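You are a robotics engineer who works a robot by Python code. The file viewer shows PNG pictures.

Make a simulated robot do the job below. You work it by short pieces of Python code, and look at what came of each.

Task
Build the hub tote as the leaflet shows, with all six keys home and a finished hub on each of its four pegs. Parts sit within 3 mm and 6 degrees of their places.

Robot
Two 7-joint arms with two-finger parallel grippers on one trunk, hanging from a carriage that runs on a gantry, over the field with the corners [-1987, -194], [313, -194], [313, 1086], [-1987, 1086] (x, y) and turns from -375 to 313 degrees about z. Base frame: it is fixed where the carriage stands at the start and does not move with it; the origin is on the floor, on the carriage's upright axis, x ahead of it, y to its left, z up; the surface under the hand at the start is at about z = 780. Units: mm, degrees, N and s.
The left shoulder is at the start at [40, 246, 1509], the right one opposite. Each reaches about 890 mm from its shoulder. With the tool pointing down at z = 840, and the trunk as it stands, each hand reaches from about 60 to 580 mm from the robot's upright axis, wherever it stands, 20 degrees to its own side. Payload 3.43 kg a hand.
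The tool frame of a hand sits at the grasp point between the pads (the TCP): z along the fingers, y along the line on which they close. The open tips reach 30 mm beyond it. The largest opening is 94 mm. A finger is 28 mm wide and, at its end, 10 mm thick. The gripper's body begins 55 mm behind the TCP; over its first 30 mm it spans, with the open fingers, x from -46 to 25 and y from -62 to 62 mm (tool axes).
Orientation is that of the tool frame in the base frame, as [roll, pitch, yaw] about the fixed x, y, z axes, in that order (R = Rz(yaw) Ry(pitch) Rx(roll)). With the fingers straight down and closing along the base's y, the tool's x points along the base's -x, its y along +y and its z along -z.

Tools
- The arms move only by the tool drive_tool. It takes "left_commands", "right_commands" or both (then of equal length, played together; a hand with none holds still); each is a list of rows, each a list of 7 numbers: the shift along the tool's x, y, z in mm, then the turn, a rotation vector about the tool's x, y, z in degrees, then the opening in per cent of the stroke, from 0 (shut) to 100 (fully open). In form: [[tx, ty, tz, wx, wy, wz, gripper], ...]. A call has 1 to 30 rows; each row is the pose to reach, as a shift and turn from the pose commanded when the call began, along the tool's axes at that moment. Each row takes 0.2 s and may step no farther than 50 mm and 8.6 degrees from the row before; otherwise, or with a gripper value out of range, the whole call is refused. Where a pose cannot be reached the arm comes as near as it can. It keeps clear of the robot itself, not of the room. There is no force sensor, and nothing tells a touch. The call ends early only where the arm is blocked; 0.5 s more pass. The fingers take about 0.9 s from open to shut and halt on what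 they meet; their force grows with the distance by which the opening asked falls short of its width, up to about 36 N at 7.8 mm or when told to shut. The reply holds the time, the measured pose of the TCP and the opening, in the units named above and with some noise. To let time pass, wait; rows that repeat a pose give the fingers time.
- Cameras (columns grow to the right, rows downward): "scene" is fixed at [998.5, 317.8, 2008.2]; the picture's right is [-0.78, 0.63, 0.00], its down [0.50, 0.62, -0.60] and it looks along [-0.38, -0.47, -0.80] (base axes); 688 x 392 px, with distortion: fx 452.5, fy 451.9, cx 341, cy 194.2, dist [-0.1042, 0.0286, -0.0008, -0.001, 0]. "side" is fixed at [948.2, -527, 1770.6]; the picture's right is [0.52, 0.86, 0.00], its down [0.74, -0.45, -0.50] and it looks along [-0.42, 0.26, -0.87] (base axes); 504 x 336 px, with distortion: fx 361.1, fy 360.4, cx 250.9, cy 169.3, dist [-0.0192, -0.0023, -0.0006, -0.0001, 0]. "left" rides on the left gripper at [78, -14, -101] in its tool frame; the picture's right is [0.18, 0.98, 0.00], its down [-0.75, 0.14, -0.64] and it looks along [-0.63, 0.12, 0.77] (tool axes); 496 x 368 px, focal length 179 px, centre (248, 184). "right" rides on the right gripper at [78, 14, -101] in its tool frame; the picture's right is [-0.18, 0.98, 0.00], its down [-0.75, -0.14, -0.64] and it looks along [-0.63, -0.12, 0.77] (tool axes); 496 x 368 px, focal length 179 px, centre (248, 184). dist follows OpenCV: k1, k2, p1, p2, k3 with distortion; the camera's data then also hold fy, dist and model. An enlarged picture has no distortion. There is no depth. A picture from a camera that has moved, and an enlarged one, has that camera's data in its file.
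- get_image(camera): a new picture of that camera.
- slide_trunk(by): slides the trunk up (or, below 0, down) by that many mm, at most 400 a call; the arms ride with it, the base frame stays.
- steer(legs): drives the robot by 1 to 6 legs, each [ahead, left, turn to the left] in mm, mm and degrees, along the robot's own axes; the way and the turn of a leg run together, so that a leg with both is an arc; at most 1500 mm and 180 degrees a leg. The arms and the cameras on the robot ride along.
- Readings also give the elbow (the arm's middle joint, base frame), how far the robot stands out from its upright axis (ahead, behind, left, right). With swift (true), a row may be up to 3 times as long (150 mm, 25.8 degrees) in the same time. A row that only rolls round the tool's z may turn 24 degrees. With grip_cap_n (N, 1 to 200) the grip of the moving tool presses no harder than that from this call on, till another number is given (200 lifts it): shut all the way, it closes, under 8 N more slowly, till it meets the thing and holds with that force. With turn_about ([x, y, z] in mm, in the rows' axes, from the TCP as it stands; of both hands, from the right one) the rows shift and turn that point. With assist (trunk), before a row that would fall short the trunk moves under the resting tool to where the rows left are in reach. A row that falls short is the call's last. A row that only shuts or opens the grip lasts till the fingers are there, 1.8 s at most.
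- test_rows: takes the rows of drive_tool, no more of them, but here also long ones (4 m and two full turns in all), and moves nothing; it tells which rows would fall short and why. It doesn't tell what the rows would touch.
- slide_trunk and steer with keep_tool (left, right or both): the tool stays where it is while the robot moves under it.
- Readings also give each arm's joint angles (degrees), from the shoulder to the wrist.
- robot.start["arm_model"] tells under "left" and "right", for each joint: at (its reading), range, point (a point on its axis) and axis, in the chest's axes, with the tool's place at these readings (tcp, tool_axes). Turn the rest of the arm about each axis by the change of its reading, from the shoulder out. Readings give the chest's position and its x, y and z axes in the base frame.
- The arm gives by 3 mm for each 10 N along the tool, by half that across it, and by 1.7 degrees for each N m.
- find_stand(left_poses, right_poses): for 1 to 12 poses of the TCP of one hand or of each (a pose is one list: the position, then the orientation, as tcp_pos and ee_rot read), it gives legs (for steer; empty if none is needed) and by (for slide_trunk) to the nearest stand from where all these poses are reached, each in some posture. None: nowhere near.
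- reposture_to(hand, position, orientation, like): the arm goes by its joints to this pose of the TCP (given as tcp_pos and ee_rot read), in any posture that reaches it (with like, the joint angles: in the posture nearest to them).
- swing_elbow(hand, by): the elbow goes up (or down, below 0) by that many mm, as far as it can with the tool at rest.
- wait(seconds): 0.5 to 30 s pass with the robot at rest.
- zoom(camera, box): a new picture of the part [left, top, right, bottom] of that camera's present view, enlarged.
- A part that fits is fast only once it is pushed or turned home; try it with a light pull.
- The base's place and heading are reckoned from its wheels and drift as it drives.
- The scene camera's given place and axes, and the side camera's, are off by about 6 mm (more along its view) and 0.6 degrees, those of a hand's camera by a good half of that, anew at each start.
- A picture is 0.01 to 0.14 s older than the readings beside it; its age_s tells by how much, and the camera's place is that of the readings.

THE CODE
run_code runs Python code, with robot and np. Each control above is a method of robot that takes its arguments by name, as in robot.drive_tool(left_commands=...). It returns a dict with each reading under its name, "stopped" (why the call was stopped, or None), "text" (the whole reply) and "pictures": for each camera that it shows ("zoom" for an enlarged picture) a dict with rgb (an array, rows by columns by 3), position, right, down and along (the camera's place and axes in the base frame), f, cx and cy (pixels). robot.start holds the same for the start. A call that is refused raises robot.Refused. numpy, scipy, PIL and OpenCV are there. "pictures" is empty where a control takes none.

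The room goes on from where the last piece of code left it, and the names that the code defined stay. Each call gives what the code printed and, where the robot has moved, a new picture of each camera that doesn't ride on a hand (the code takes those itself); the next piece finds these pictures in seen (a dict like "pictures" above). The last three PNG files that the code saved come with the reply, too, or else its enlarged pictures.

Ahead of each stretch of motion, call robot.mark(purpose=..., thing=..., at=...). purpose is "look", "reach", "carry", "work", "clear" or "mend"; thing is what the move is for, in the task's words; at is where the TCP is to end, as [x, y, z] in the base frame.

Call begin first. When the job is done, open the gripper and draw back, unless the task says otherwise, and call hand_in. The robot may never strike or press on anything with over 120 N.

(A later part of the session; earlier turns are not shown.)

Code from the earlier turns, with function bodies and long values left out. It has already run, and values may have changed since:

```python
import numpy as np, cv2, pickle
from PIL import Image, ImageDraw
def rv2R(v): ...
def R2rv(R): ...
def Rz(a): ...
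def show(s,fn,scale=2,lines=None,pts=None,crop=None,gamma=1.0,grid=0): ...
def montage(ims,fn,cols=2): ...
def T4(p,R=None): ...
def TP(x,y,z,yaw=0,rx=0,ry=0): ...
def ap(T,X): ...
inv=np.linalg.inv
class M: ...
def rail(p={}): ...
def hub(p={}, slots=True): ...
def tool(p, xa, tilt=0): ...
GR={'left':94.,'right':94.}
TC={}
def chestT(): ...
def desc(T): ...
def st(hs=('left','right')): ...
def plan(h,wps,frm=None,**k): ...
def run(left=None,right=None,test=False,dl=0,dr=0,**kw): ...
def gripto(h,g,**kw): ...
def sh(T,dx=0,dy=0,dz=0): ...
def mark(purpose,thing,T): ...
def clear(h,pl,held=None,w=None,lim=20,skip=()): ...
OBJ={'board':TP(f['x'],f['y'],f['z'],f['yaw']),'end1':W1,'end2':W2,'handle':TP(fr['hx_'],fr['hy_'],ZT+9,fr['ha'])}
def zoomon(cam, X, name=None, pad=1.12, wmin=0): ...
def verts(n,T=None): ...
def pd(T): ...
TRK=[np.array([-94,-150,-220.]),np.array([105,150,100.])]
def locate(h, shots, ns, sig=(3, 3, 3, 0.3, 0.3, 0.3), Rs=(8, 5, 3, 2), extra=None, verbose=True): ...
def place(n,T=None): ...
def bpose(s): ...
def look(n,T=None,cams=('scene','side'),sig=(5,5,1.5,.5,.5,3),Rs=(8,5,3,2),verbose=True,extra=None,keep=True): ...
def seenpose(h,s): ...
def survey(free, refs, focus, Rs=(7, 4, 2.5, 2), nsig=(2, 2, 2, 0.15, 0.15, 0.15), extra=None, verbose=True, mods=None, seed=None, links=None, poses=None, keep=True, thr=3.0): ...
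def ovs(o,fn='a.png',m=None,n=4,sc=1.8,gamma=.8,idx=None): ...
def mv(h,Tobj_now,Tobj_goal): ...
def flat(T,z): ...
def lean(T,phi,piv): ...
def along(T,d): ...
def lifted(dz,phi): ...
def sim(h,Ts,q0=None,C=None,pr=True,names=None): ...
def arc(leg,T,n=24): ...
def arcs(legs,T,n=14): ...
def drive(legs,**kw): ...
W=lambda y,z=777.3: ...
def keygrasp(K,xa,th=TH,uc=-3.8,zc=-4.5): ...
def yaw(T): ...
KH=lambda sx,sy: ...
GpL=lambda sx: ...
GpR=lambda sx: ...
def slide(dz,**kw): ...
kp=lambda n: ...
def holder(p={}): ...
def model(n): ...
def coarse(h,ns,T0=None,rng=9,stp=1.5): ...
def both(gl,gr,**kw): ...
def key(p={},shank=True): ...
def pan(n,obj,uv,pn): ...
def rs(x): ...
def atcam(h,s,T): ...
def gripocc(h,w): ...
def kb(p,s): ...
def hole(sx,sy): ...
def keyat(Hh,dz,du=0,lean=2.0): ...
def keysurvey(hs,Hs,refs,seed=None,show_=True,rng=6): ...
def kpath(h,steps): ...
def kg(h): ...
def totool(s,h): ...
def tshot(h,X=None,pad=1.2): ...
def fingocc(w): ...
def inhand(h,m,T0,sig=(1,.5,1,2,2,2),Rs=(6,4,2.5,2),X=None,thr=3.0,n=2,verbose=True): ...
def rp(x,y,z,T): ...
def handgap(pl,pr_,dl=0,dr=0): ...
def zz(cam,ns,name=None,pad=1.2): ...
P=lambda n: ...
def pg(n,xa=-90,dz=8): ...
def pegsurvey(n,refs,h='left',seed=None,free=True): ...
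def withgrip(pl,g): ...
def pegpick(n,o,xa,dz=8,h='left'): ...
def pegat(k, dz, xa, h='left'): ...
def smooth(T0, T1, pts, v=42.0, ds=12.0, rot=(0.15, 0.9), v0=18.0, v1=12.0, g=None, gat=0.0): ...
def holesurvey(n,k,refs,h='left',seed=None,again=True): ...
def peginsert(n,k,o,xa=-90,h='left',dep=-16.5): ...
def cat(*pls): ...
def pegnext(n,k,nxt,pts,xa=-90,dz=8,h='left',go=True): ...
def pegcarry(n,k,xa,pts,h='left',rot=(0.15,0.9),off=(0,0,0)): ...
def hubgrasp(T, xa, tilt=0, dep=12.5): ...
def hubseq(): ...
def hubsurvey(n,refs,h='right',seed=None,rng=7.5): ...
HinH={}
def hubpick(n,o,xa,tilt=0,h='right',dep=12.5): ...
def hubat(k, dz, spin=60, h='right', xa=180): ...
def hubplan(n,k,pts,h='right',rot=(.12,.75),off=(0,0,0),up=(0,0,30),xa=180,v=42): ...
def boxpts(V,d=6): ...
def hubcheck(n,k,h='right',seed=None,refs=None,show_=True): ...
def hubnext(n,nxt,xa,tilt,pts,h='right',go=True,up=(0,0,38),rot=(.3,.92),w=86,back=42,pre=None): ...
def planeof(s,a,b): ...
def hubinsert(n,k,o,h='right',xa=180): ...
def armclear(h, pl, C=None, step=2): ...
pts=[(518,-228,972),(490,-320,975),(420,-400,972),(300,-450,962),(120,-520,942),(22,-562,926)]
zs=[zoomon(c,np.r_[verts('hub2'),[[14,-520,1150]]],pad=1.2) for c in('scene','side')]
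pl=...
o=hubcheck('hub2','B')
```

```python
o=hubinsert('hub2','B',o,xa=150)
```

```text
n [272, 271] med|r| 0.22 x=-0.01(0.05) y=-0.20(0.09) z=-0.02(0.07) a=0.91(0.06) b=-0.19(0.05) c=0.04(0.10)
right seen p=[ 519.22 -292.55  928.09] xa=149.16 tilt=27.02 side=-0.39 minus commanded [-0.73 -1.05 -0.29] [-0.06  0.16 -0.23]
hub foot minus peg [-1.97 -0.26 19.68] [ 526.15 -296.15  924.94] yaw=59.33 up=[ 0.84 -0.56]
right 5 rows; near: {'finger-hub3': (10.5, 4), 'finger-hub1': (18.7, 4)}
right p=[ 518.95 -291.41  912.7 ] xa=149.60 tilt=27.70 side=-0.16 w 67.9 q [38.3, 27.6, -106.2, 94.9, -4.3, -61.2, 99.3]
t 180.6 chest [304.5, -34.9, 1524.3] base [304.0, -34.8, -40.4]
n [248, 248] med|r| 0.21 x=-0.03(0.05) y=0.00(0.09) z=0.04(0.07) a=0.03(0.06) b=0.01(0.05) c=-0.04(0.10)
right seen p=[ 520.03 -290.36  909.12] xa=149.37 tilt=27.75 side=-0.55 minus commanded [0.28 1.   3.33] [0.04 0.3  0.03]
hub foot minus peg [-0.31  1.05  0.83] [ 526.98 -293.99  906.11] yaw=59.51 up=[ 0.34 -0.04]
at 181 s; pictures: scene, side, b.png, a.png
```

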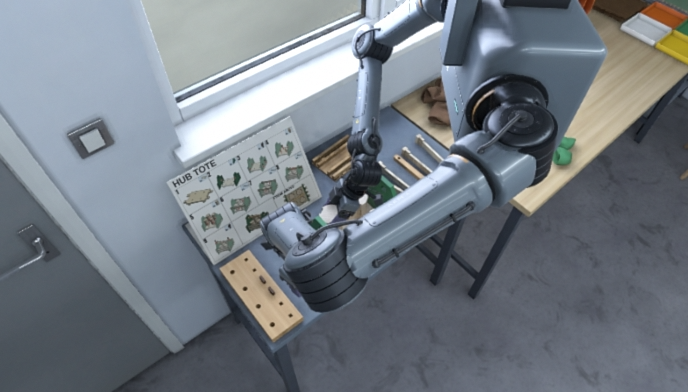

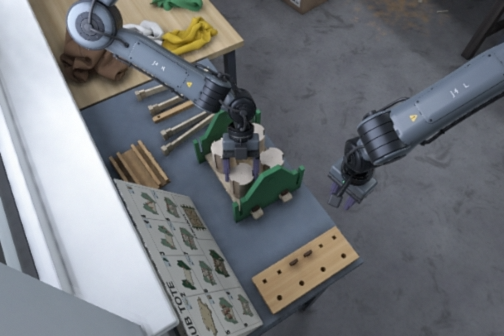

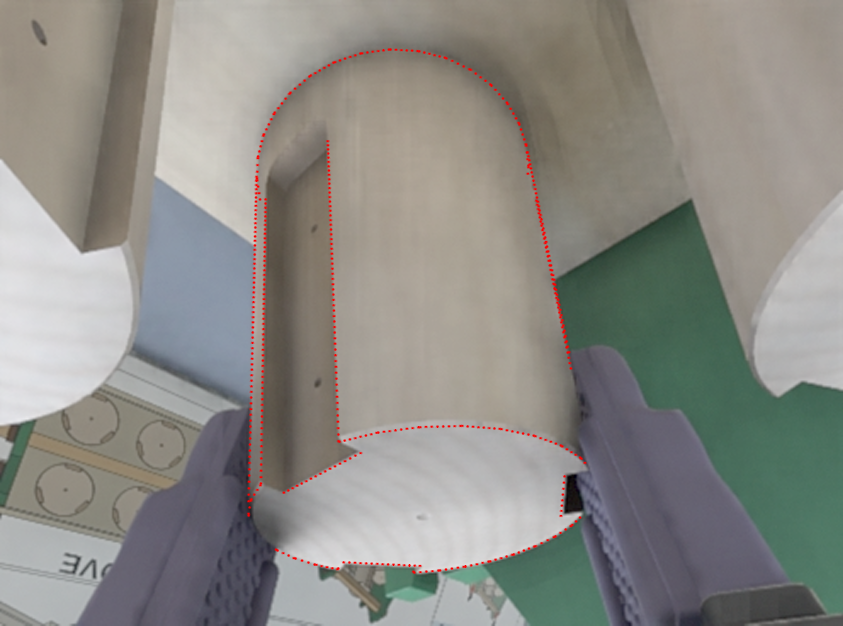

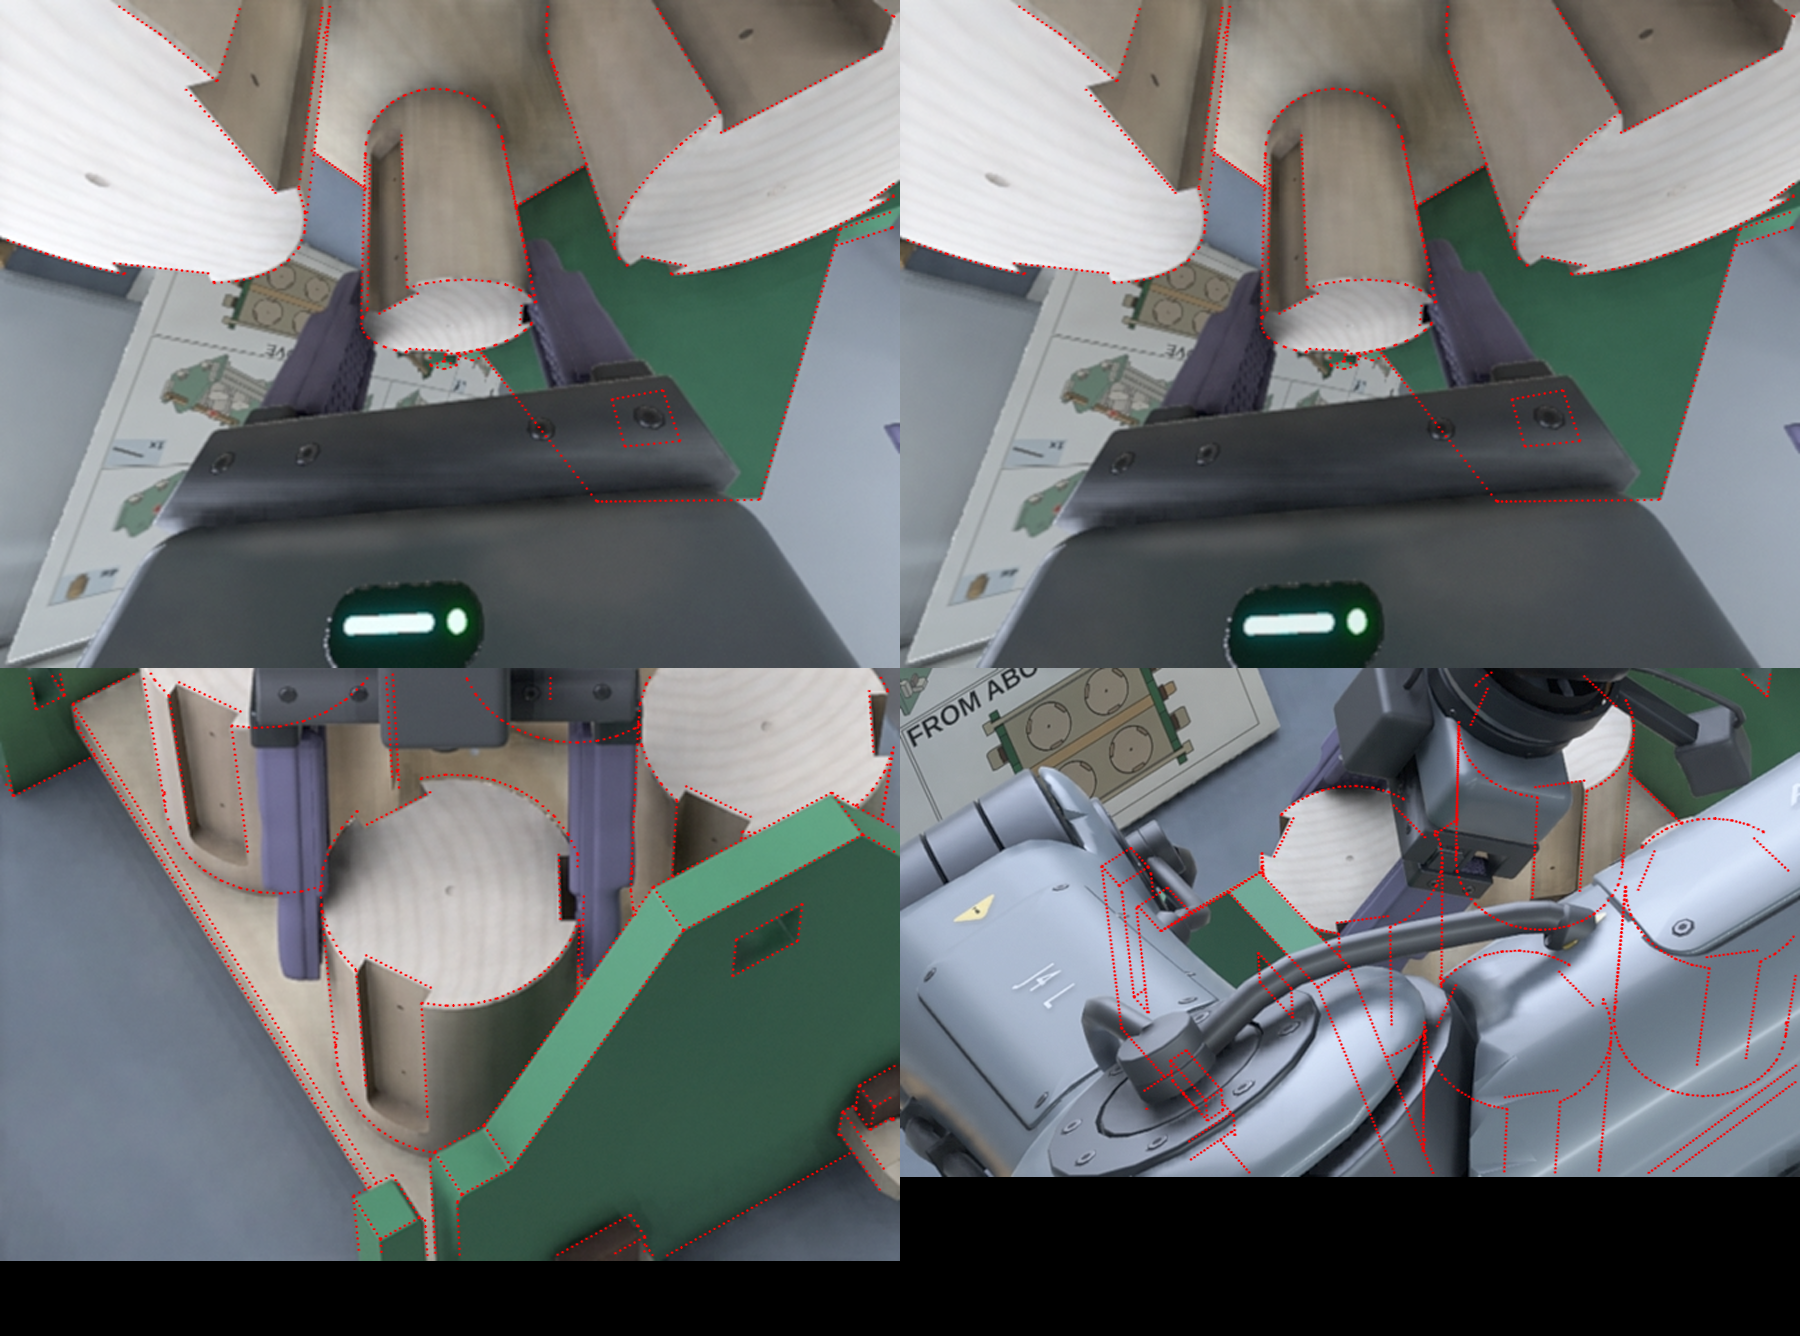

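```python
place('hub2',flat(OBJ['hub2'],905.5))
BF=lambda:flat(OBJ['board'],OBJ['board'][2,3])
def railgrasp(T,xa,tilt=0,hz=44.):
    G=tool([0,0,0],xa,tilt); G[:3,3]=T[:3,3]+[0,0,hz-22]-G[:3,:3]@[0,0,22]; return G
def railhome(side,lev):   # side +1: the +y side
    T=BF()@TP(-side*96.1,0,0); T[2,3]=816.8+36*lev; return T
for s in(1,-1): print(pd(railhome(s,0)))
print(TRK)
def rseq(n,side,lev,xp):
    G=railgrasp(OBJ[n],yaw(OBJ[n])+270); Q=railgrasp(railhome(side,lev),xp); y=Q[1,3]
    mid=tool([200,(G[1,3]+y)/2,950],(yaw(OBJ[n])+270+xp)/2); a=rp(250,y,962,Q); b=rp(360,y,962,Q); c=rp(476,y,955,Q)
    return [sh(G,0,0,40),G,sh(G,0,0,60),mid,a,b,c,Q,c,b,mid],[n+'pre',n,'lift','mid','a','b','c','home','c','b','mid']
for dz in(0,80):
  for xp in(180,360):
    print('== dz',dz,'xp',xp)
    s1,n1=rseq('rail0',1,0,xp); s2,n2=rseq('rail3',-1,1,xp)
    sim('right',[sh(TC['right'],0,0,50+dz),tool([330,-420,970+dz],200,10)]+s1[:8]+s1[8:]+s2[:8],C=sh(chestT(),0,0,dz),names=['s','v']+n1+n2[:8])
```

```text
[ 477.4  -148.63  816.8 ] yaw=-90.48 up=[0. 0.]
[ 475.8  -340.83  816.8 ] yaw=-90.48 up=[0. 0.]
[array([ -94., -150., -220.]), array([105., 150., 100.])]
== dz 0 xp 180
   s [  38   31 -101  103  -10  -67  100] minqual 40 self 156 elbow [ 219 -480 1281] 
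   v [  54   64 -112  114  -32  -30   62] minqual 29 self 212 elbow [  89 -556 1412] 
   rail0pre [  48   41 -135  103  -17  -43   -8] minqual 12 self 179 elbow [ 181 -524 1327] 
   rail0 [  44   37 -135   94  -14  -39   -9] minqual 12 self 170 elbow [ 191 -506 1304] 
   lift [  50   43 -135  108  -19  -45   -7] minqual 12 self 183 elbow [ 175 -532 1338] 
   mid [  35   53 -126  124  -10  -63   28] minqual 13 self 176 elbow [  96 -515 1331] 
   a [  7  45 -96 122 -15 -77  68] minqual 20 self 141 elbow [  58 -432 1264] 
   b [-12  27 -59 114 -32 -85  53] minqual 22 self 136 elbow [  53 -313 1214] 
   c [ -6   9 -51  99 -34 -88  45] minqual 21 self 107 elbow [ 144 -259 1186] 
   home [  4  10 -64  80 -26 -71  48] minqual 25 self 108 elbow [ 183 -295 1188] 
   c [ -6   9 -51  99 -35 -88  46] minqual 21 self 107 elbow [ 145 -259 1186] 
   b [-12  27 -58 114 -33 -85  55] minqual 21 self 137 elbow [  54 -312 1213] 
   mid [  19   58 -109  124   -7  -63   14] minqual 20 self 176 elbow [  42 -491 1329] 
   rail3pre [  19   61 -133   99   23  -36  -28] minqual 14 self 210 elbow [  21 -490 1343] 
   rail3 [  17   55 -131   90   21  -33  -23] minqual 14 self 201 elbow [  36 -475 1314] 
   lift [  21   64 -134  104   24  -37  -31] minqual 13 self 213 elbow [  14 -496 1358] 
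   mid [  32   67 -111  122  -20  -51   32] minqual 14 self 209 elbow [  39 -524 1381] 
   a [ 32  64 -98 121 -39 -49  85] minqual 21 self 200 elbow [  55 -527 1373] 
   b [ 39  47 -92 112 -60 -45 102] minqual 23 self 187 elbow [ 148 -523 1328] 
   c [ 45  31 -88  95 -68 -40 105] minqual 15 self 155 elbow [ 246 -498 1306] 
   home [ 41  28 -91  84 -57 -39  95] minqual 19 self 149 elbow [ 249 -480 1288] 
== dz 0 xp 360
   s [  38   31 -101  103  -10  -67  100] minqual 40 self 156 elbow [ 219 -480 1281] 
   v [  54   64 -112  114  -32  -30   62] minqual 29 self 212 elbow [  89 -556 1412] 
   rail0pre [  48   41 -135  103  -17  -43   -8] minqual 12 self 179 elbow [ 181 -524 1327] 
   rail0 [  44   37 -135   94  -14  -39   -9] minqual 12 self 170 elbow [ 191 -506 1304] 
   lift [  50   43 -135  108  -19  -45   -7] minqual 12 self 183 elbow [ 175 -532 1338] 
   mid [  51   41 -145  124  -13  -62  -41] minqual 2 self 166 elbow [ 187 -529 1335] 
   a [  39   25 -124  120  -60  -67  -40] minqual 3 self 110 elbow [ 239 -459 1266] 
   b [  41   16 -111  110  -74  -56  -36] minqual 9 self 124 elbow [ 291 -435 1266] 
   c [  45    6 -104   93  -73  -45  -45] minqual 9 self 103 elbow [ 350 -406 1280] 
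   home [  40    3 -111   76  -52  -42  -63] minqual 15 self 94 elbow [ 342 -378 1259] 
   c [  45    7 -103   93  -74  -46  -45] minqual 10 self 103 elbow [ 347 -405 1277] 
   b [  40   17 -110  110  -74  -56  -36] minqual 9 self 125 elbow [ 287 -434 1263] 
   mid [  45   47 -137  124  -12  -62  -50] minqual 9 self 172 elbow [ 144 -526 1333] 
   rail3pre [  25   58 -141   99   25  -37  -24] minqual 2 self 207 elbow [  41 -497 1337] 
   rail3 [  22   52 -139   90   22  -35  -19] minqual 6 self 198 elbow [  54 -481 1309] 
   lift [  26   61 -142  104   26  -38  -27] minqual 4 self 211 elbow [  33 -503 1352] 
   mid [  54   58 -139  123  -14  -50  -48] minqual 3 self 207 elbow [ 105 -552 1392] 
   a [  68   50 -144  122  -26  -44  -79] minqual 3 self 196 elbow [ 170 -569 1414] 
   b [  70   36 -132  114  -43  -35  -62] minqual 5 self 172 elbow [ 258 -554 1404] 
   c [  70   22 -125   98  -50  -24  -58] minqual 16 self 148 elbow [ 334 -520 1397] 
   home [  64   19 -127   87  -43  -22  -64] minqual 19 self 139 elbow [ 338 -498 1362] 
== dz 80 xp 180
   s [  38   31 -101  103  -10  -67  100] minqual 40 self 156 elbow [ 219 -480 1361] 
   v [  54   64 -112  114  -32  -30   62] minqual 29 self 212 elbow [  89 -556 1492] 
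   rail0pre [  41   31 -137   84  -11  -34   -7] minqual 9 self 159 elbow [ 209 -483 1362] 
   rail0 [  36   26 -137   73   -9  -29   -7] minqual 9 self 148 elbow [ 215 -454 1338] 
   lift [  43   33 -137   89  -12  -37   -7] minqual 9 self 163 elbow [ 206 -495 1374] 
   mid [  30   45 -125  107   -5  -55   27] minqual 10 self 185 elbow [ 115 -490 1374] 
   a [  10   39 -101  107   -6  -66   64] minqual 24 self 172 elbow [  83 -419 1326] 
   b [  4  27 -77  99 -29 -70  66] minqual 38 self 147 elbow [ 112 -361 1290] 
   c [  7  11 -66  82 -37 -72  62] minqual 30 self 111 elbow [ 193 -311 1271] 
   home [ 13   4 -78  58 -24 -54  56] minqual 21 self 93 elbow [ 242 -297 1275] 
   c [  7  11 -66  82 -38 -71  62] minqual 21 self 111 elbow [ 194 -312 1271] 
   b [  4  27 -77  99 -30 -70  66] minqual 30 self 147 elbow [ 114 -363 1290] 
   mid [  27   47 -121  107   -5  -55   23] minqual 25 self 187 elbow [ 102 -485 1373] 
   rail3pre [  22   43 -145   80   21  -33   -8] minqual 2 self 184 elbow [  88 -462 1356] 
   rail3 [  17   38 -142   68   19  -28   -3] minqual 3 self 173 elbow [  95 -433 1331] 
   lift [  23   47 -144   85   22  -34  -12] minqual 2 self 190 elbow [  78 -474 1370] 
   mid [  33   55 -120  106  -11  -44   32] minqual 4 self 201 elbow [  85 -515 1416] 
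   a [  30   56 -103  106  -26  -44   76] minqual 29 self 201 elbow [  80 -512 1414] 
   b [ 35  42 -96  97 -44 -43  88] minqual 38 self 178 elbow [ 156 -501 1380] 
   c [ 39  26 -91  80 -53 -38  90] minqual 30 self 145 elbow [ 249 -470 1358] 
   home [ 37  21 -94  66 -44 -34  82] minqual 34 self 133 elbow [ 264 -442 1340] 
== dz 80 xp 360
   s [  38   31 -101  103  -10  -67  100] minqual 40 self 156 elbow [ 219 -480 1361] 
   v [  54   64 -112  114  -32  -30   62] minqual 29 self 212 elbow [  89 -556 1492] 
   rail0pre [  41   31 -137   84  -11  -34   -7] minqual 9 self 159 elbow [ 209 -483 1362] 
   rail0 [  36   26 -137   73   -9  -29   -7] minqual 9 self 148 elbow [ 215 -454 1338] 
   lift [  43   33 -137   89  -12  -37   -7] minqual 9 self 163 elbow [ 206 -495 1374] 
   mid [  44   34 -144  107   -7  -54  -43] minqual 2 self 166 elbow [ 200 -499 1377] 
   a [  43   17 -139  105  -32  -58  -54] minqual 3 self 129 elbow [ 279 -442 1346] 
   b [  44   12 -125   97  -48  -50  -50] minqual 11 self 116 elbow [ 314 -424 1349] 
   c [  46    2 -117   79  -53  -38  -55] minqual 21 self 93 elbow [ 365 -385 1358] 
   home [  37   -6 -124   54  -39  -29  -68] minqual 11 self 72 elbow [ 357 -324 1328] 
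   c [  46    2 -117   79  -54  -38  -55] minqual 11 self 93 elbow [ 364 -385 1358] 
   b [  44   12 -124   97  -48  -50  -51] minqual 21 self 116 elbow [ 313 -424 1348] 
   mid [  42   36 -141  107   -7  -54  -46] minqual 5 self 170 elbow [ 186 -499 1377] 
   rail3pre [  18   47 -137   80   20  -31  -14] minqual 3 self 188 elbow [  67 -459 1362] 
   rail3 [  14   41 -134   68   18  -27   -9] minqual 11 self 177 elbow [  76 -430 1336] 
   lift [  20   49 -138   85   21  -33  -16] minqual 9 self 193 elbow [  61 -471 1375] 
   mid [  49   46 -142  106   -7  -43  -44] minqual 4 self 188 elbow [ 156 -534 1423] 
   a [  58   42 -144  106  -16  -39  -82] minqual 2 self 181 elbow [ 200 -546 1444] 
   b [  60   31 -133   99  -33  -33  -70] minqual 4 self 162 elbow [ 266 -528 1436] 
   c [  60   18 -126   82  -42  -22  -67] minqual 15 self 136 elbow [ 335 -488 1426] 
   home [  54   13 -128   68  -36  -18  -72] minqual 18 self 122 elbow [ 339 -454 1390]
at 181 s; pictures: none, as the robot has not moved
```

```python
T0=TC['right']; G=railgrasp(OBJ['rail0'],yaw(OBJ['rail0'])+270); Gp=sh(G,0,0,40); GR0=GR['right']; GR['right']=78
def rotvia(T0,T1,a,b,fa=0,fb=1):
    # heading and tilt change apart: heading over a..b of the way, tilt over fa..fb
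    def hd(T): R=T[:3,:3]; x=np.degrees(np.arctan2(R[0,1],-R[1,1])); return x,Rz(-x)@R
    x0,Q0=hd(T0); x1,Q1=hd(T1); d=(x1-x0+180)%360-180; rv=R2rv(Q0.T@Q1)
    return {'f':lambda u:Rz(x0+d*np.clip((u-a)/(b-a),0,1))@Q0@rv2R(rv*np.clip((u-fa)/(fb-fa),0,1))}
pl=plan('right',smooth(T0,Gp,[T0[:3,3]+[0,0,48],(495,-345,975),(400,-410,972),(290,-395,950),(250,-318,892)],v0=20,v1=14,v=45,rot=rotvia(T0,Gp,.14,.95,.12,.6),g=22,gat=.3),sm=1.2)
clear('right',pl,lim=25); clear('right',plan('right',[G],frm=Gp),w=22,lim=25); GR['right']=GR0; run(right=pl,test=True); armclear('right',pl)
```

```text
right 23 rows; near: {'finger-end2': (20.2, 0), 'finger-hub1': (20.7, 0), 'finger-hub2': (1.7, 1), 'finger-hub3': (9.1, 0), 'body-end1': (20.4, 0), 'finger-rail0': (24.0, 22), 'finger-rail1': (24.0, 22)}
right 3 rows; near: {'finger-rail0': (7.0, 2), 'finger-rail1': (7.9, 2), 'finger-table': (13.0, 2)}
test 23 rows: every row is in reach
forearm surface to {'end1': (38, 20), 'end2': (78, 0), 'sill': (76, 9)} end q [  36.   48. -118.  103.  -19.  -45.  -19.]
at 181 s; pictures: scene, side
```

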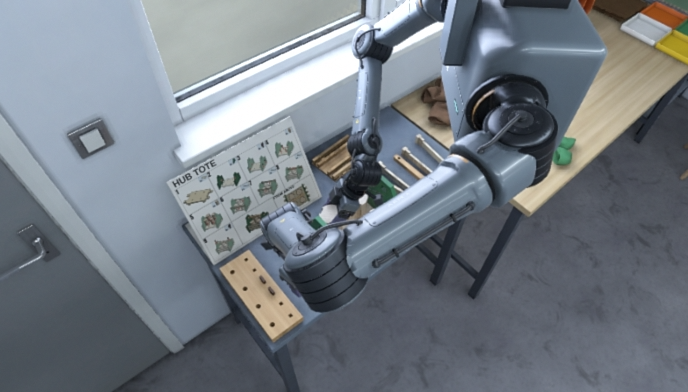

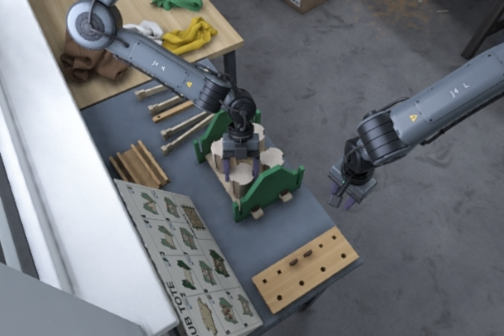

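```python
TC['right']=sh(TC['right'],0.3,1,0); T0=TC['right']
mark('clear','hub',T0); gripto('right',81)
pl=plan('right',smooth(T0,Gp,[T0[:3,3]+[0,0,52],(495,-345,978),(400,-410,972),(290,-395,950),(250,-318,892)],v0=20,v1=14,v=45,rot=rotvia(T0,Gp,.14,.95,.12,.6),g=22,gat=.3),sm=1.2)
clear('right',pl,lim=25)
mark('reach','rail',Gp); run(right=pl); st(['right'])
def railsurvey(n,refs,h='right',seed=None):
    sd=coarse(h,refs+[n],rng=7.5) if seed is None else seed
    o=survey({n:(1,1,0,0,0,.5)},refs,{h:[None,ap(OBJ[n],[[0,-70,0],[0,70,0],[0,-70,36],[0,70,36]])],'side':[verts(n)]},nsig=(1.5,1.5,1.5,.2,.2,.3),Rs=(4,3,2.5,2),seed={h:sd},verbose=False)
    ovs(o); return o
o=railsurvey('rail0',['rail1','rail2','rail3','handle','end1','key0','key1'])
```

```text
right 23 rows; near: {'finger-end2': (19.2, 0), 'finger-hub1': (20.7, 0), 'finger-hub2': (4.6, 1), 'finger-hub3': (7.6, 0), 'body-end1': (20.7, 0), 'finger-rail0': (24.0, 22), 'finger-rail1': (24.0, 22)}
right p=[ 245.85 -302.18  862.3 ] xa=-77.71 tilt=0.30 side=-0.50 w 21.9 q [39.9, 46.8, -123.5, 103.5, -18.2, -44.1, -16.9]
t 186.5 chest [304.8, -34.6, 1524.4] base [304.0, -34.8, -40.4]
right coarse (np.float64(11.875295540539481), array([ 0. ,  1.5, -3. ]))
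rail0 [ 246.8  -303.09  776.6 ] yaw=12.00 up=[0. 0.]
right seen p=[ 246.92 -301.8   858.44] xa=-77.73 tilt=0.30 side=-0.33 minus commanded [ 0.16  1.19 -2.16] [ 0.36 -0.26  0.29]
at 186 s; pictures: scene, side, a.png
```

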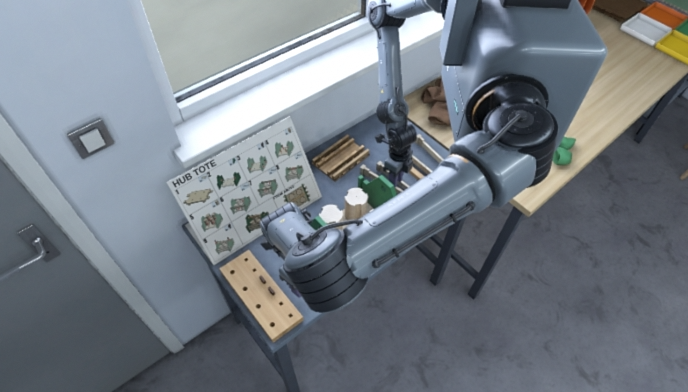

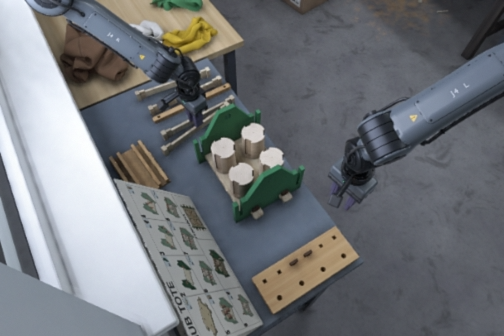

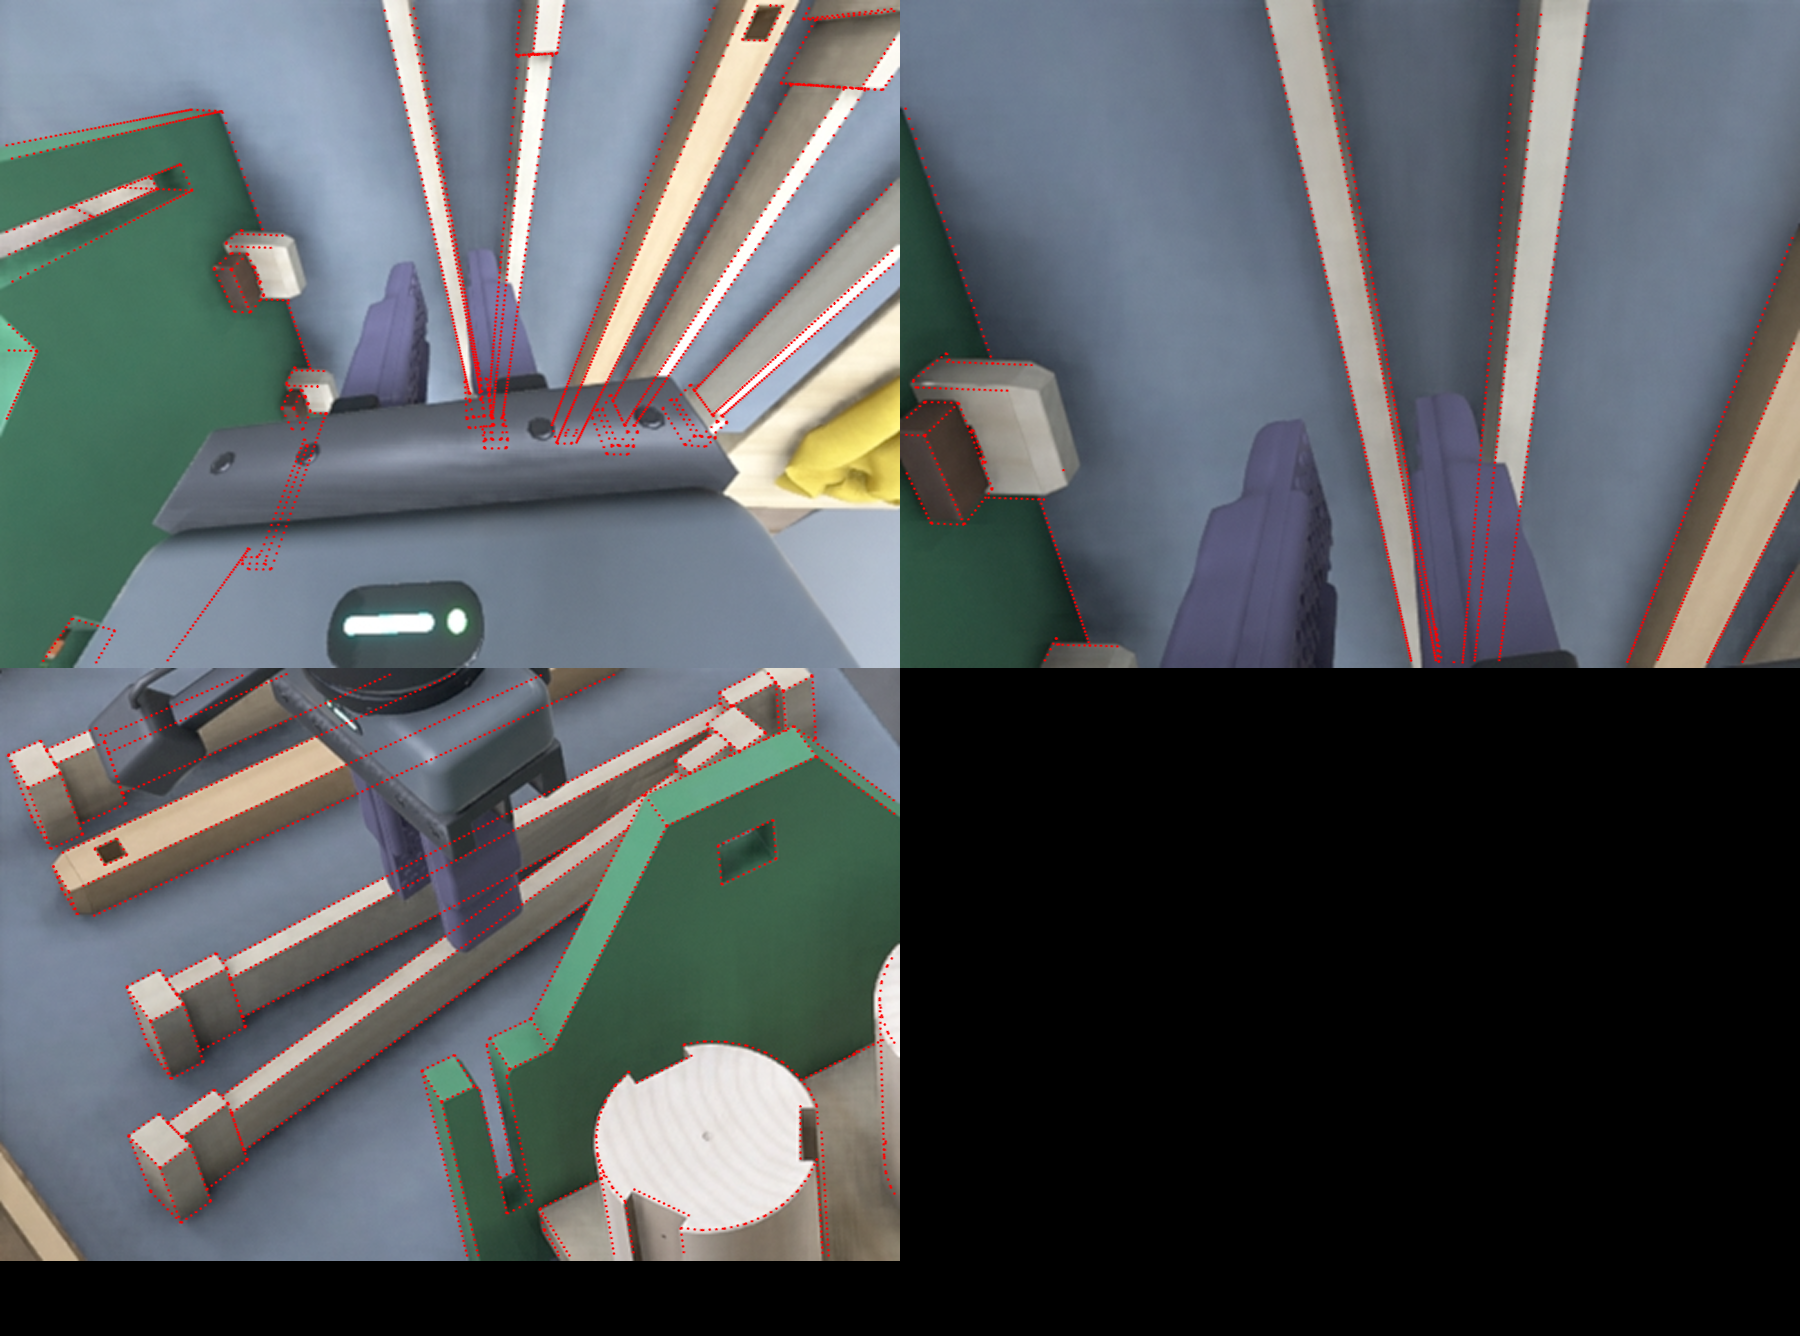

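```python
RinH={}
def railpick(n,o,refs,h='right',hz=44.):
    TC[h]=o[h]; G=railgrasp(OBJ[n],yaw(OBJ[n])+270,hz=hz)
    pl=withgrip(plan(h,[(sh(G,0,0,20),{'v':15}),(G,{'v':13})],sm=1.5),0); clear(h,(pl[0],pl[1][:-1]),lim=14)
    mark('reach','rail',G); run(**{h:pl}); st([h])
    o=survey({n:(1,1,.3,.3,.3,.5)},refs,{h:[None,ap(OBJ[n],[[0,-90,0],[0,20,0],[0,-90,36],[0,20,36]])],'side':[verts(n)],'scene':[verts(n)]},nsig=(1.5,1.5,1.5,.2,.2,.3),Rs=(4,3,2.5,2),seed={h:G},verbose=False)
    ovs(o); K0=inv(o[h])@OBJ[n]; print('rail in hand (world fit)',K0[:3,3],'axis',K0[:3,1],'up',K0[:3,2])
    RinH[h],im=inhand(h,rail(),K0,sig=(.5,0,.3,.3,.3,.5),X=ap(K0,[[0,-100,0],[0,60,0],[0,-100,36],[0,60,36]])); Image.fromarray(im).save('b.png')
    K=RinH[h]; print('rail in hand',K[:3,3],'axis',np.degrees(K[:3,1]),'up',np.degrees(K[:3,2])); TC[h]=o[h]; return o
o=railpick('rail0',o,['rail1','rail2','rail3','handle','end1','key0','key1'])
```

```text
right 5 rows; near: {'finger-rail0': (6.9, 2), 'finger-rail1': (7.9, 4), 'finger-table': (13.0, 4)}
right p=[ 246.55 -304.78  824.4 ] xa=-78.10 tilt=0.10 side=-0.00 w 6.8 q [37.4, 42.1, -124.1, 94.7, -15.6, -40.5, -16.7]
t 188.5 chest [304.7, -34.7, 1524.4] base [304.0, -34.8, -40.4]
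rail0 [ 246.57 -303.01  776.54] yaw=11.63 up=[ 0.1  -0.04]
right seen p=[ 246.97 -304.37  820.02] xa=-78.29 tilt=0.08 side=0.05 minus commanded [ 0.17 -1.28 -0.58] [ 0.07  0.07 -0.29]
rail in hand (world fit) [-1.36  0.07 43.49] axis [-1. -0.  0.] up [-0. -0. -1.]
n [88, 88] med|r| 0.13 x=0.04(0.12) y=0.00(0.00) z=-0.14(0.29) a=0.15(0.29) b=-0.09(0.17) c=0.04(0.09)
rail in hand [-1.36  0.03 43.62] axis [-57.3   -0.04  -0.13] up [  0.12   0.05 -57.3 ]
at 189 s; pictures: scene, side, a.png, b.png
```

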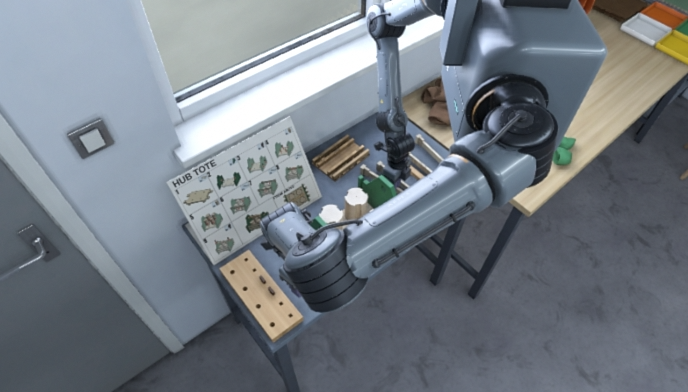

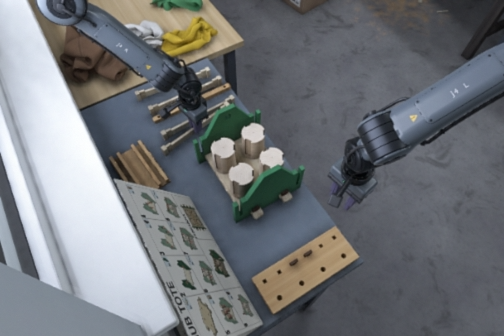

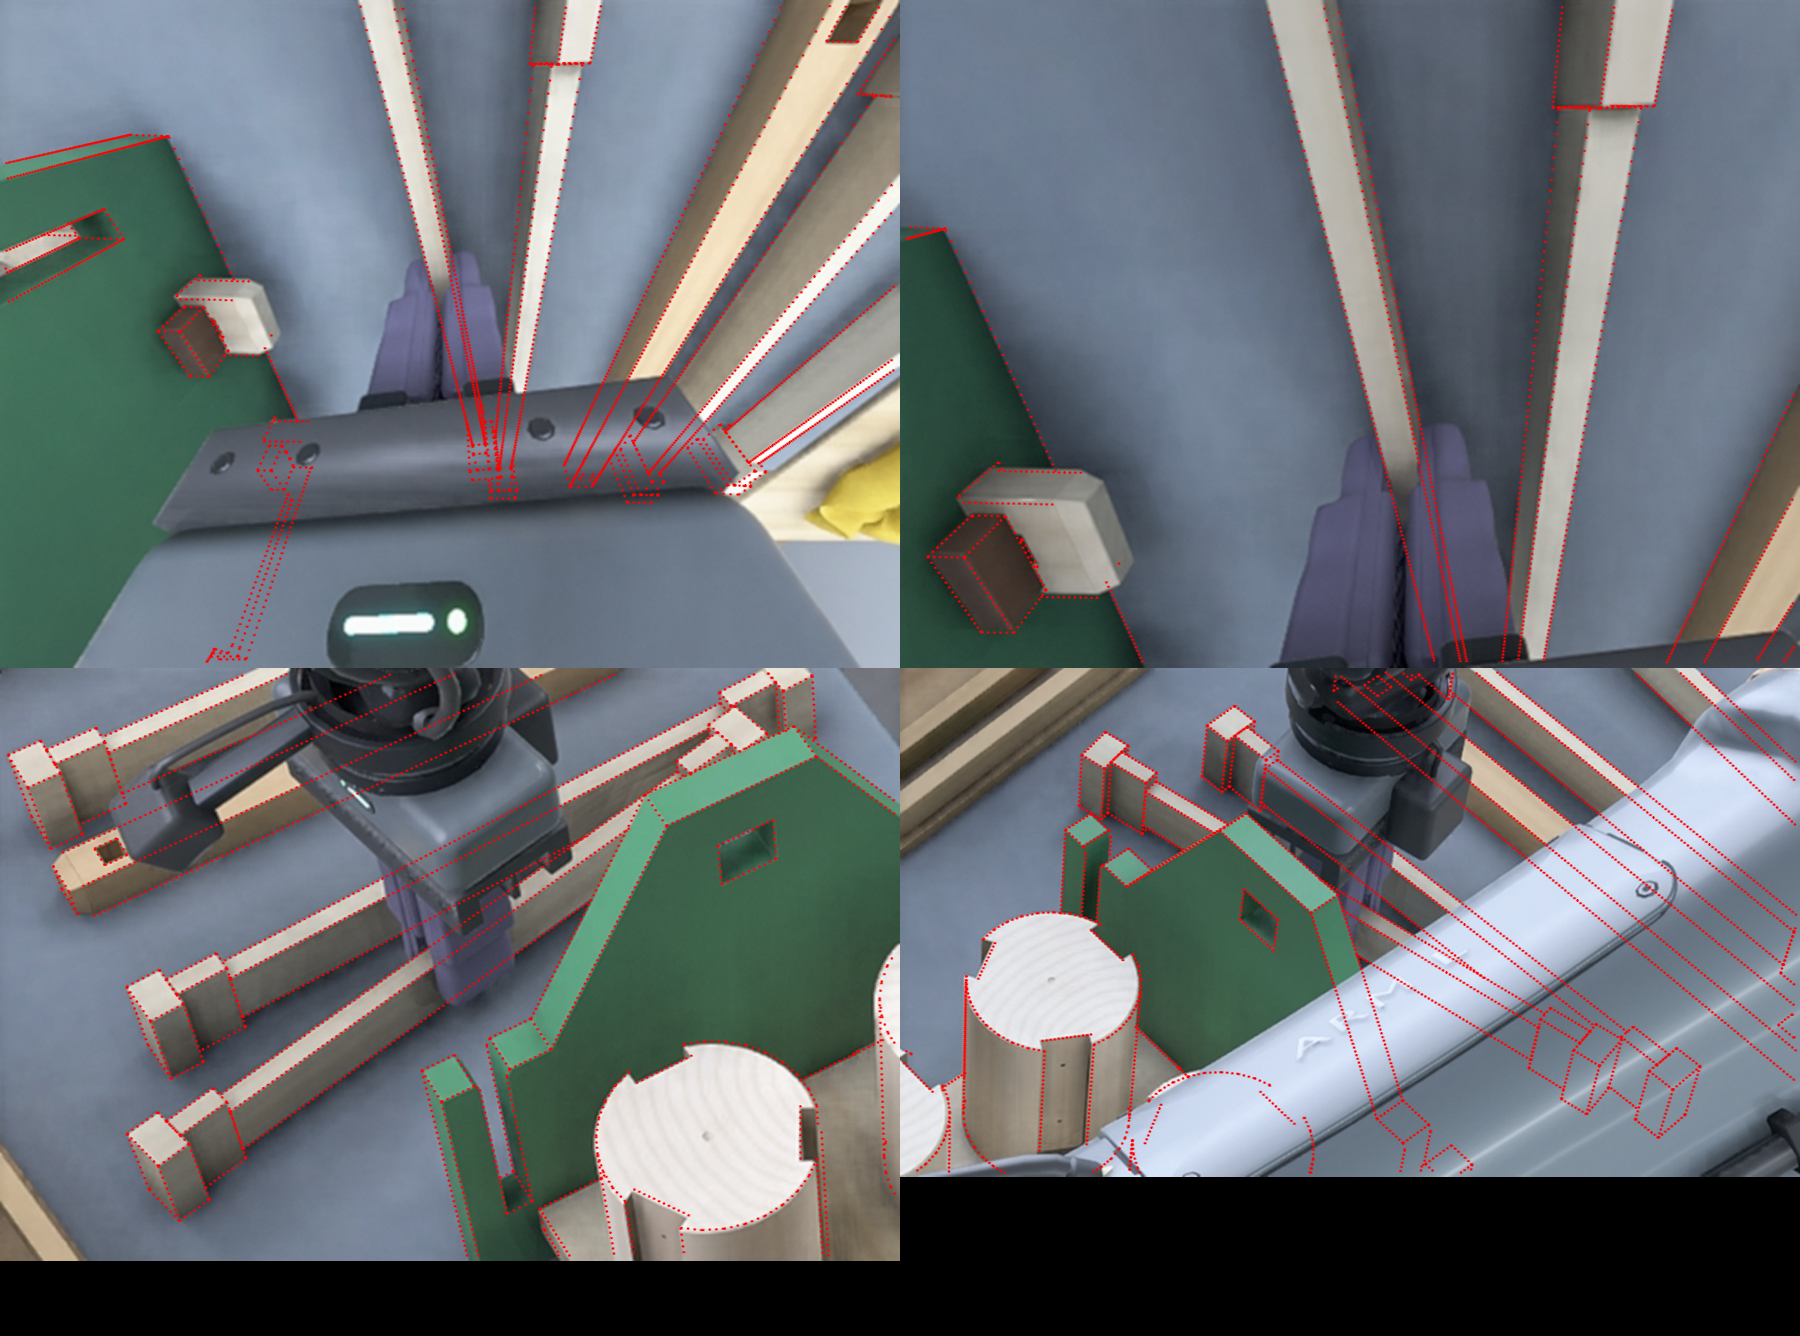

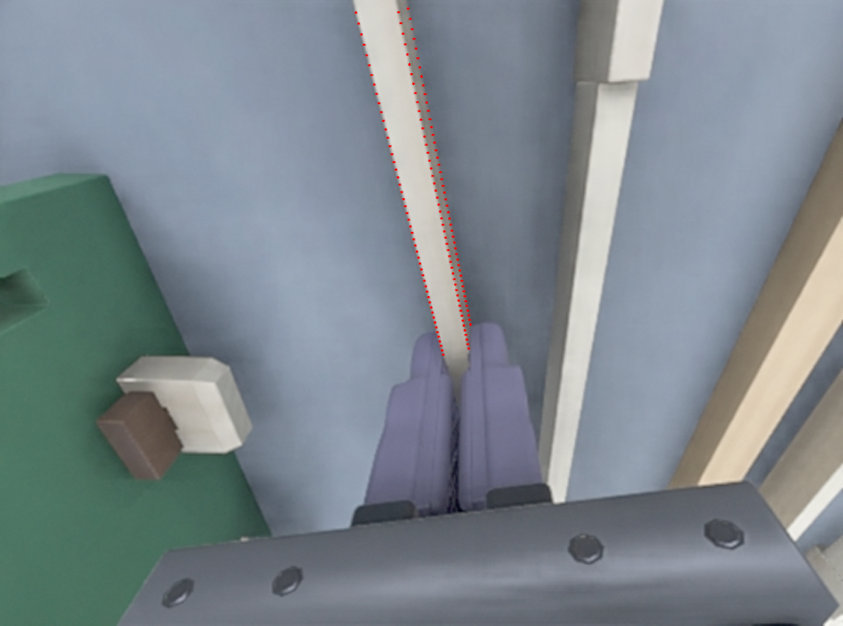

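```python
def railat(side,z,h='right',d=(0,0),xa=180):
    # tool pose with the rail's foot at height z over the slots of that side
    best=None
    for j in(0,180):
        T=railhome(side,0)@TP(0,0,0,j); T[2,3]=z; T[:2,3]+=d; T=T@inv(RinH[h]); a=np.degrees(np.arctan2(T[0,1],-T[1,1])); e=abs((a-xa+180)%360-180)
        if best is None or e<best[0]: best=(e,T)
    return best[1]
def flow(T0,Ws,T1,v=42.,w=7.5,v0=16.,v1=10.,g=None,gat=0.):
    # spline through (x,y,z,heading[,tilt]) between T0 and T1
    from scipy.interpolate import PchipInterpolator
    def hd(T,near):
        R=T[:3,:3]; x=np.degrees(np.arctan2(R[0,1],-R[1,1])); x=near+(x-near+180)%360-180; return np.r_[T[:3,3],x,R2rv((Rz(-x)@R)@np.diag([1,-1,-1.]))]
    Q=np.array([hd(T0,Ws[0][3])]+[np.r_[W[:4],0,W[4] if len(W)>4 else 0,0] for W in Ws]+[hd(T1,Ws[-1][3])])
    dQ=np.diff(Q,axis=0); s=np.r_[0,np.cumsum(np.hypot(np.linalg.norm(dQ[:,:3],axis=1),np.linalg.norm(dQ[:,3:],axis=1)*v/w*.6))]
    f=PchipInterpolator(s,Q); out=[]; done=g is None
    for u in np.linspace(0,s[-1],int(s[-1]/10)+2)[1:]:
        q=f(u); op={'v':min(v,np.sqrt(v0**2+22*u),np.sqrt(v1**2+18*(s[-1]-u))),'w':w}
        if not done and u/s[-1]>=gat: op['g']=g; done=True
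        out.append((T4(q[:3],Rz(q[3])@rv2R(q[4:])@np.diag([1,-1,-1.])),op))
    return out
def railplan(n,side,Ws,h='right',off=(0,0,0)):
    T0=TC[h]; Hv=sh(railat(side,905),*off); print(desc(Hv)); a0=yaw(OBJ[n])+270
    pl=plan(h,flow(T0,[(*(T0[:3,3]+[0,0,38]),a0)]+Ws,Hv),sm=1.2)
    clear(h,pl,held=rail().tf(RinH[h]),w=8,skip=(n,),lim=25); run(**{h:pl},test=True); return pl
pl=railplan('rail0',-1,[(240,-316,895,270),(226,-338,940,238),(226,-350,964,205),(270,-351,970,185),(385,-344,968,179.5),(460,-341,962,179.5)])
armclear('right',pl)
```

```text
p=[ 474.54 -340.89  948.62] xa=179.57 tilt=-0.12 side=0.05
right 23 rows; near: {'finger-table': (17.1, 0), 'finger-rail1': (13.2, 0), 'held-table': (3.1, 0), 'held-rail1': (0.8, 0), 'held-end1': (-5.1, 12), 'held-hub1': (7.0, 22), 'held-hub2': (10.1, 22), 'held-end2': (9.9, 22), 'finger-hub1': (12.8, 22), 'finger-hub2': (17.1, 22)}
test 23 rows: every row is in reach
forearm surface to {'sill': (82, 0), 'end1': (40, 0), 'end2': (96, 22)} end q [  54.   29. -102.   95.  -61.  -33.  110.]
at 189 s; pictures: scene, side
```

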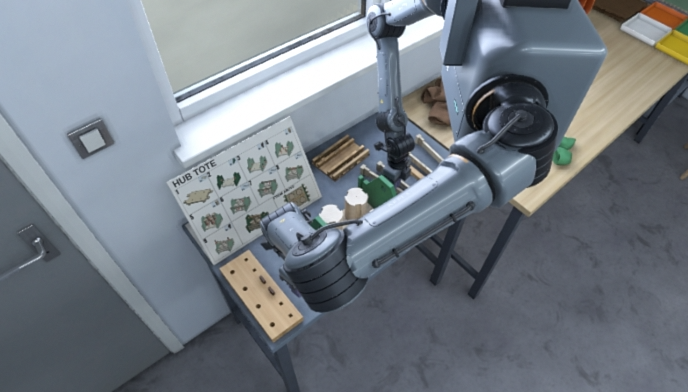

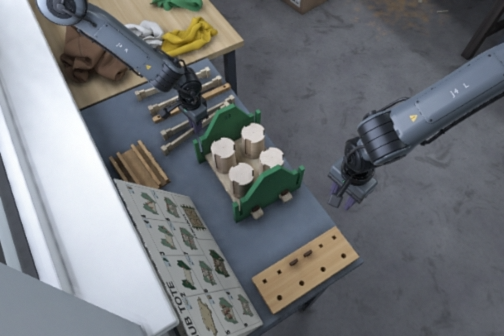

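```python
WsM=[(238,-322,895,270),(222,-358,940,238),(220,-380,962,205),(266,-376,968,182),(385,-354,968,179.5),(460,-343,962,179.5)]
pl=railplan('rail0',-1,WsM); armclear('right',pl)
clear('right',(pl[0],pl[1][:-4]),held=rail().tf(RinH['right']),w=8,skip=('rail0',),lim=35)
```

```text
p=[ 474.54 -340.89  948.62] xa=179.57 tilt=-0.12 side=0.05
right 24 rows; near: {'finger-table': (17.0, 0), 'finger-rail1': (13.0, 0), 'held-table': (2.9, 0), 'held-rail1': (0.8, 0), 'held-end1': (6.9, 11), 'held-hub1': (7.0, 23), 'held-hub2': (10.1, 23), 'held-end2': (9.9, 23), 'finger-hub1': (12.8, 23), 'finger-hub2': (17.1, 23)}
test 24 rows: every row is in reach
forearm surface to {'sill': (82, 0), 'end1': (40, 0), 'end2': (96, 23)} end q [  55.   29. -104.   95.  -60.  -32.  111.]
right 20 rows; near: {'finger-table': (17.0, 0), 'finger-rail1': (13.0, 0), 'held-table': (2.9, 0), 'held-rack': (28.5, 2), 'held-rail1': (0.8, 0), 'held-end1': (6.9, 11), 'held-hub1': (23.2, 19), 'held-hub2': (18.0, 19), 'finger-hub1': (30.8, 19), 'held-end2': (29.4, 19)}
at 189 s; pictures: scene, side
```

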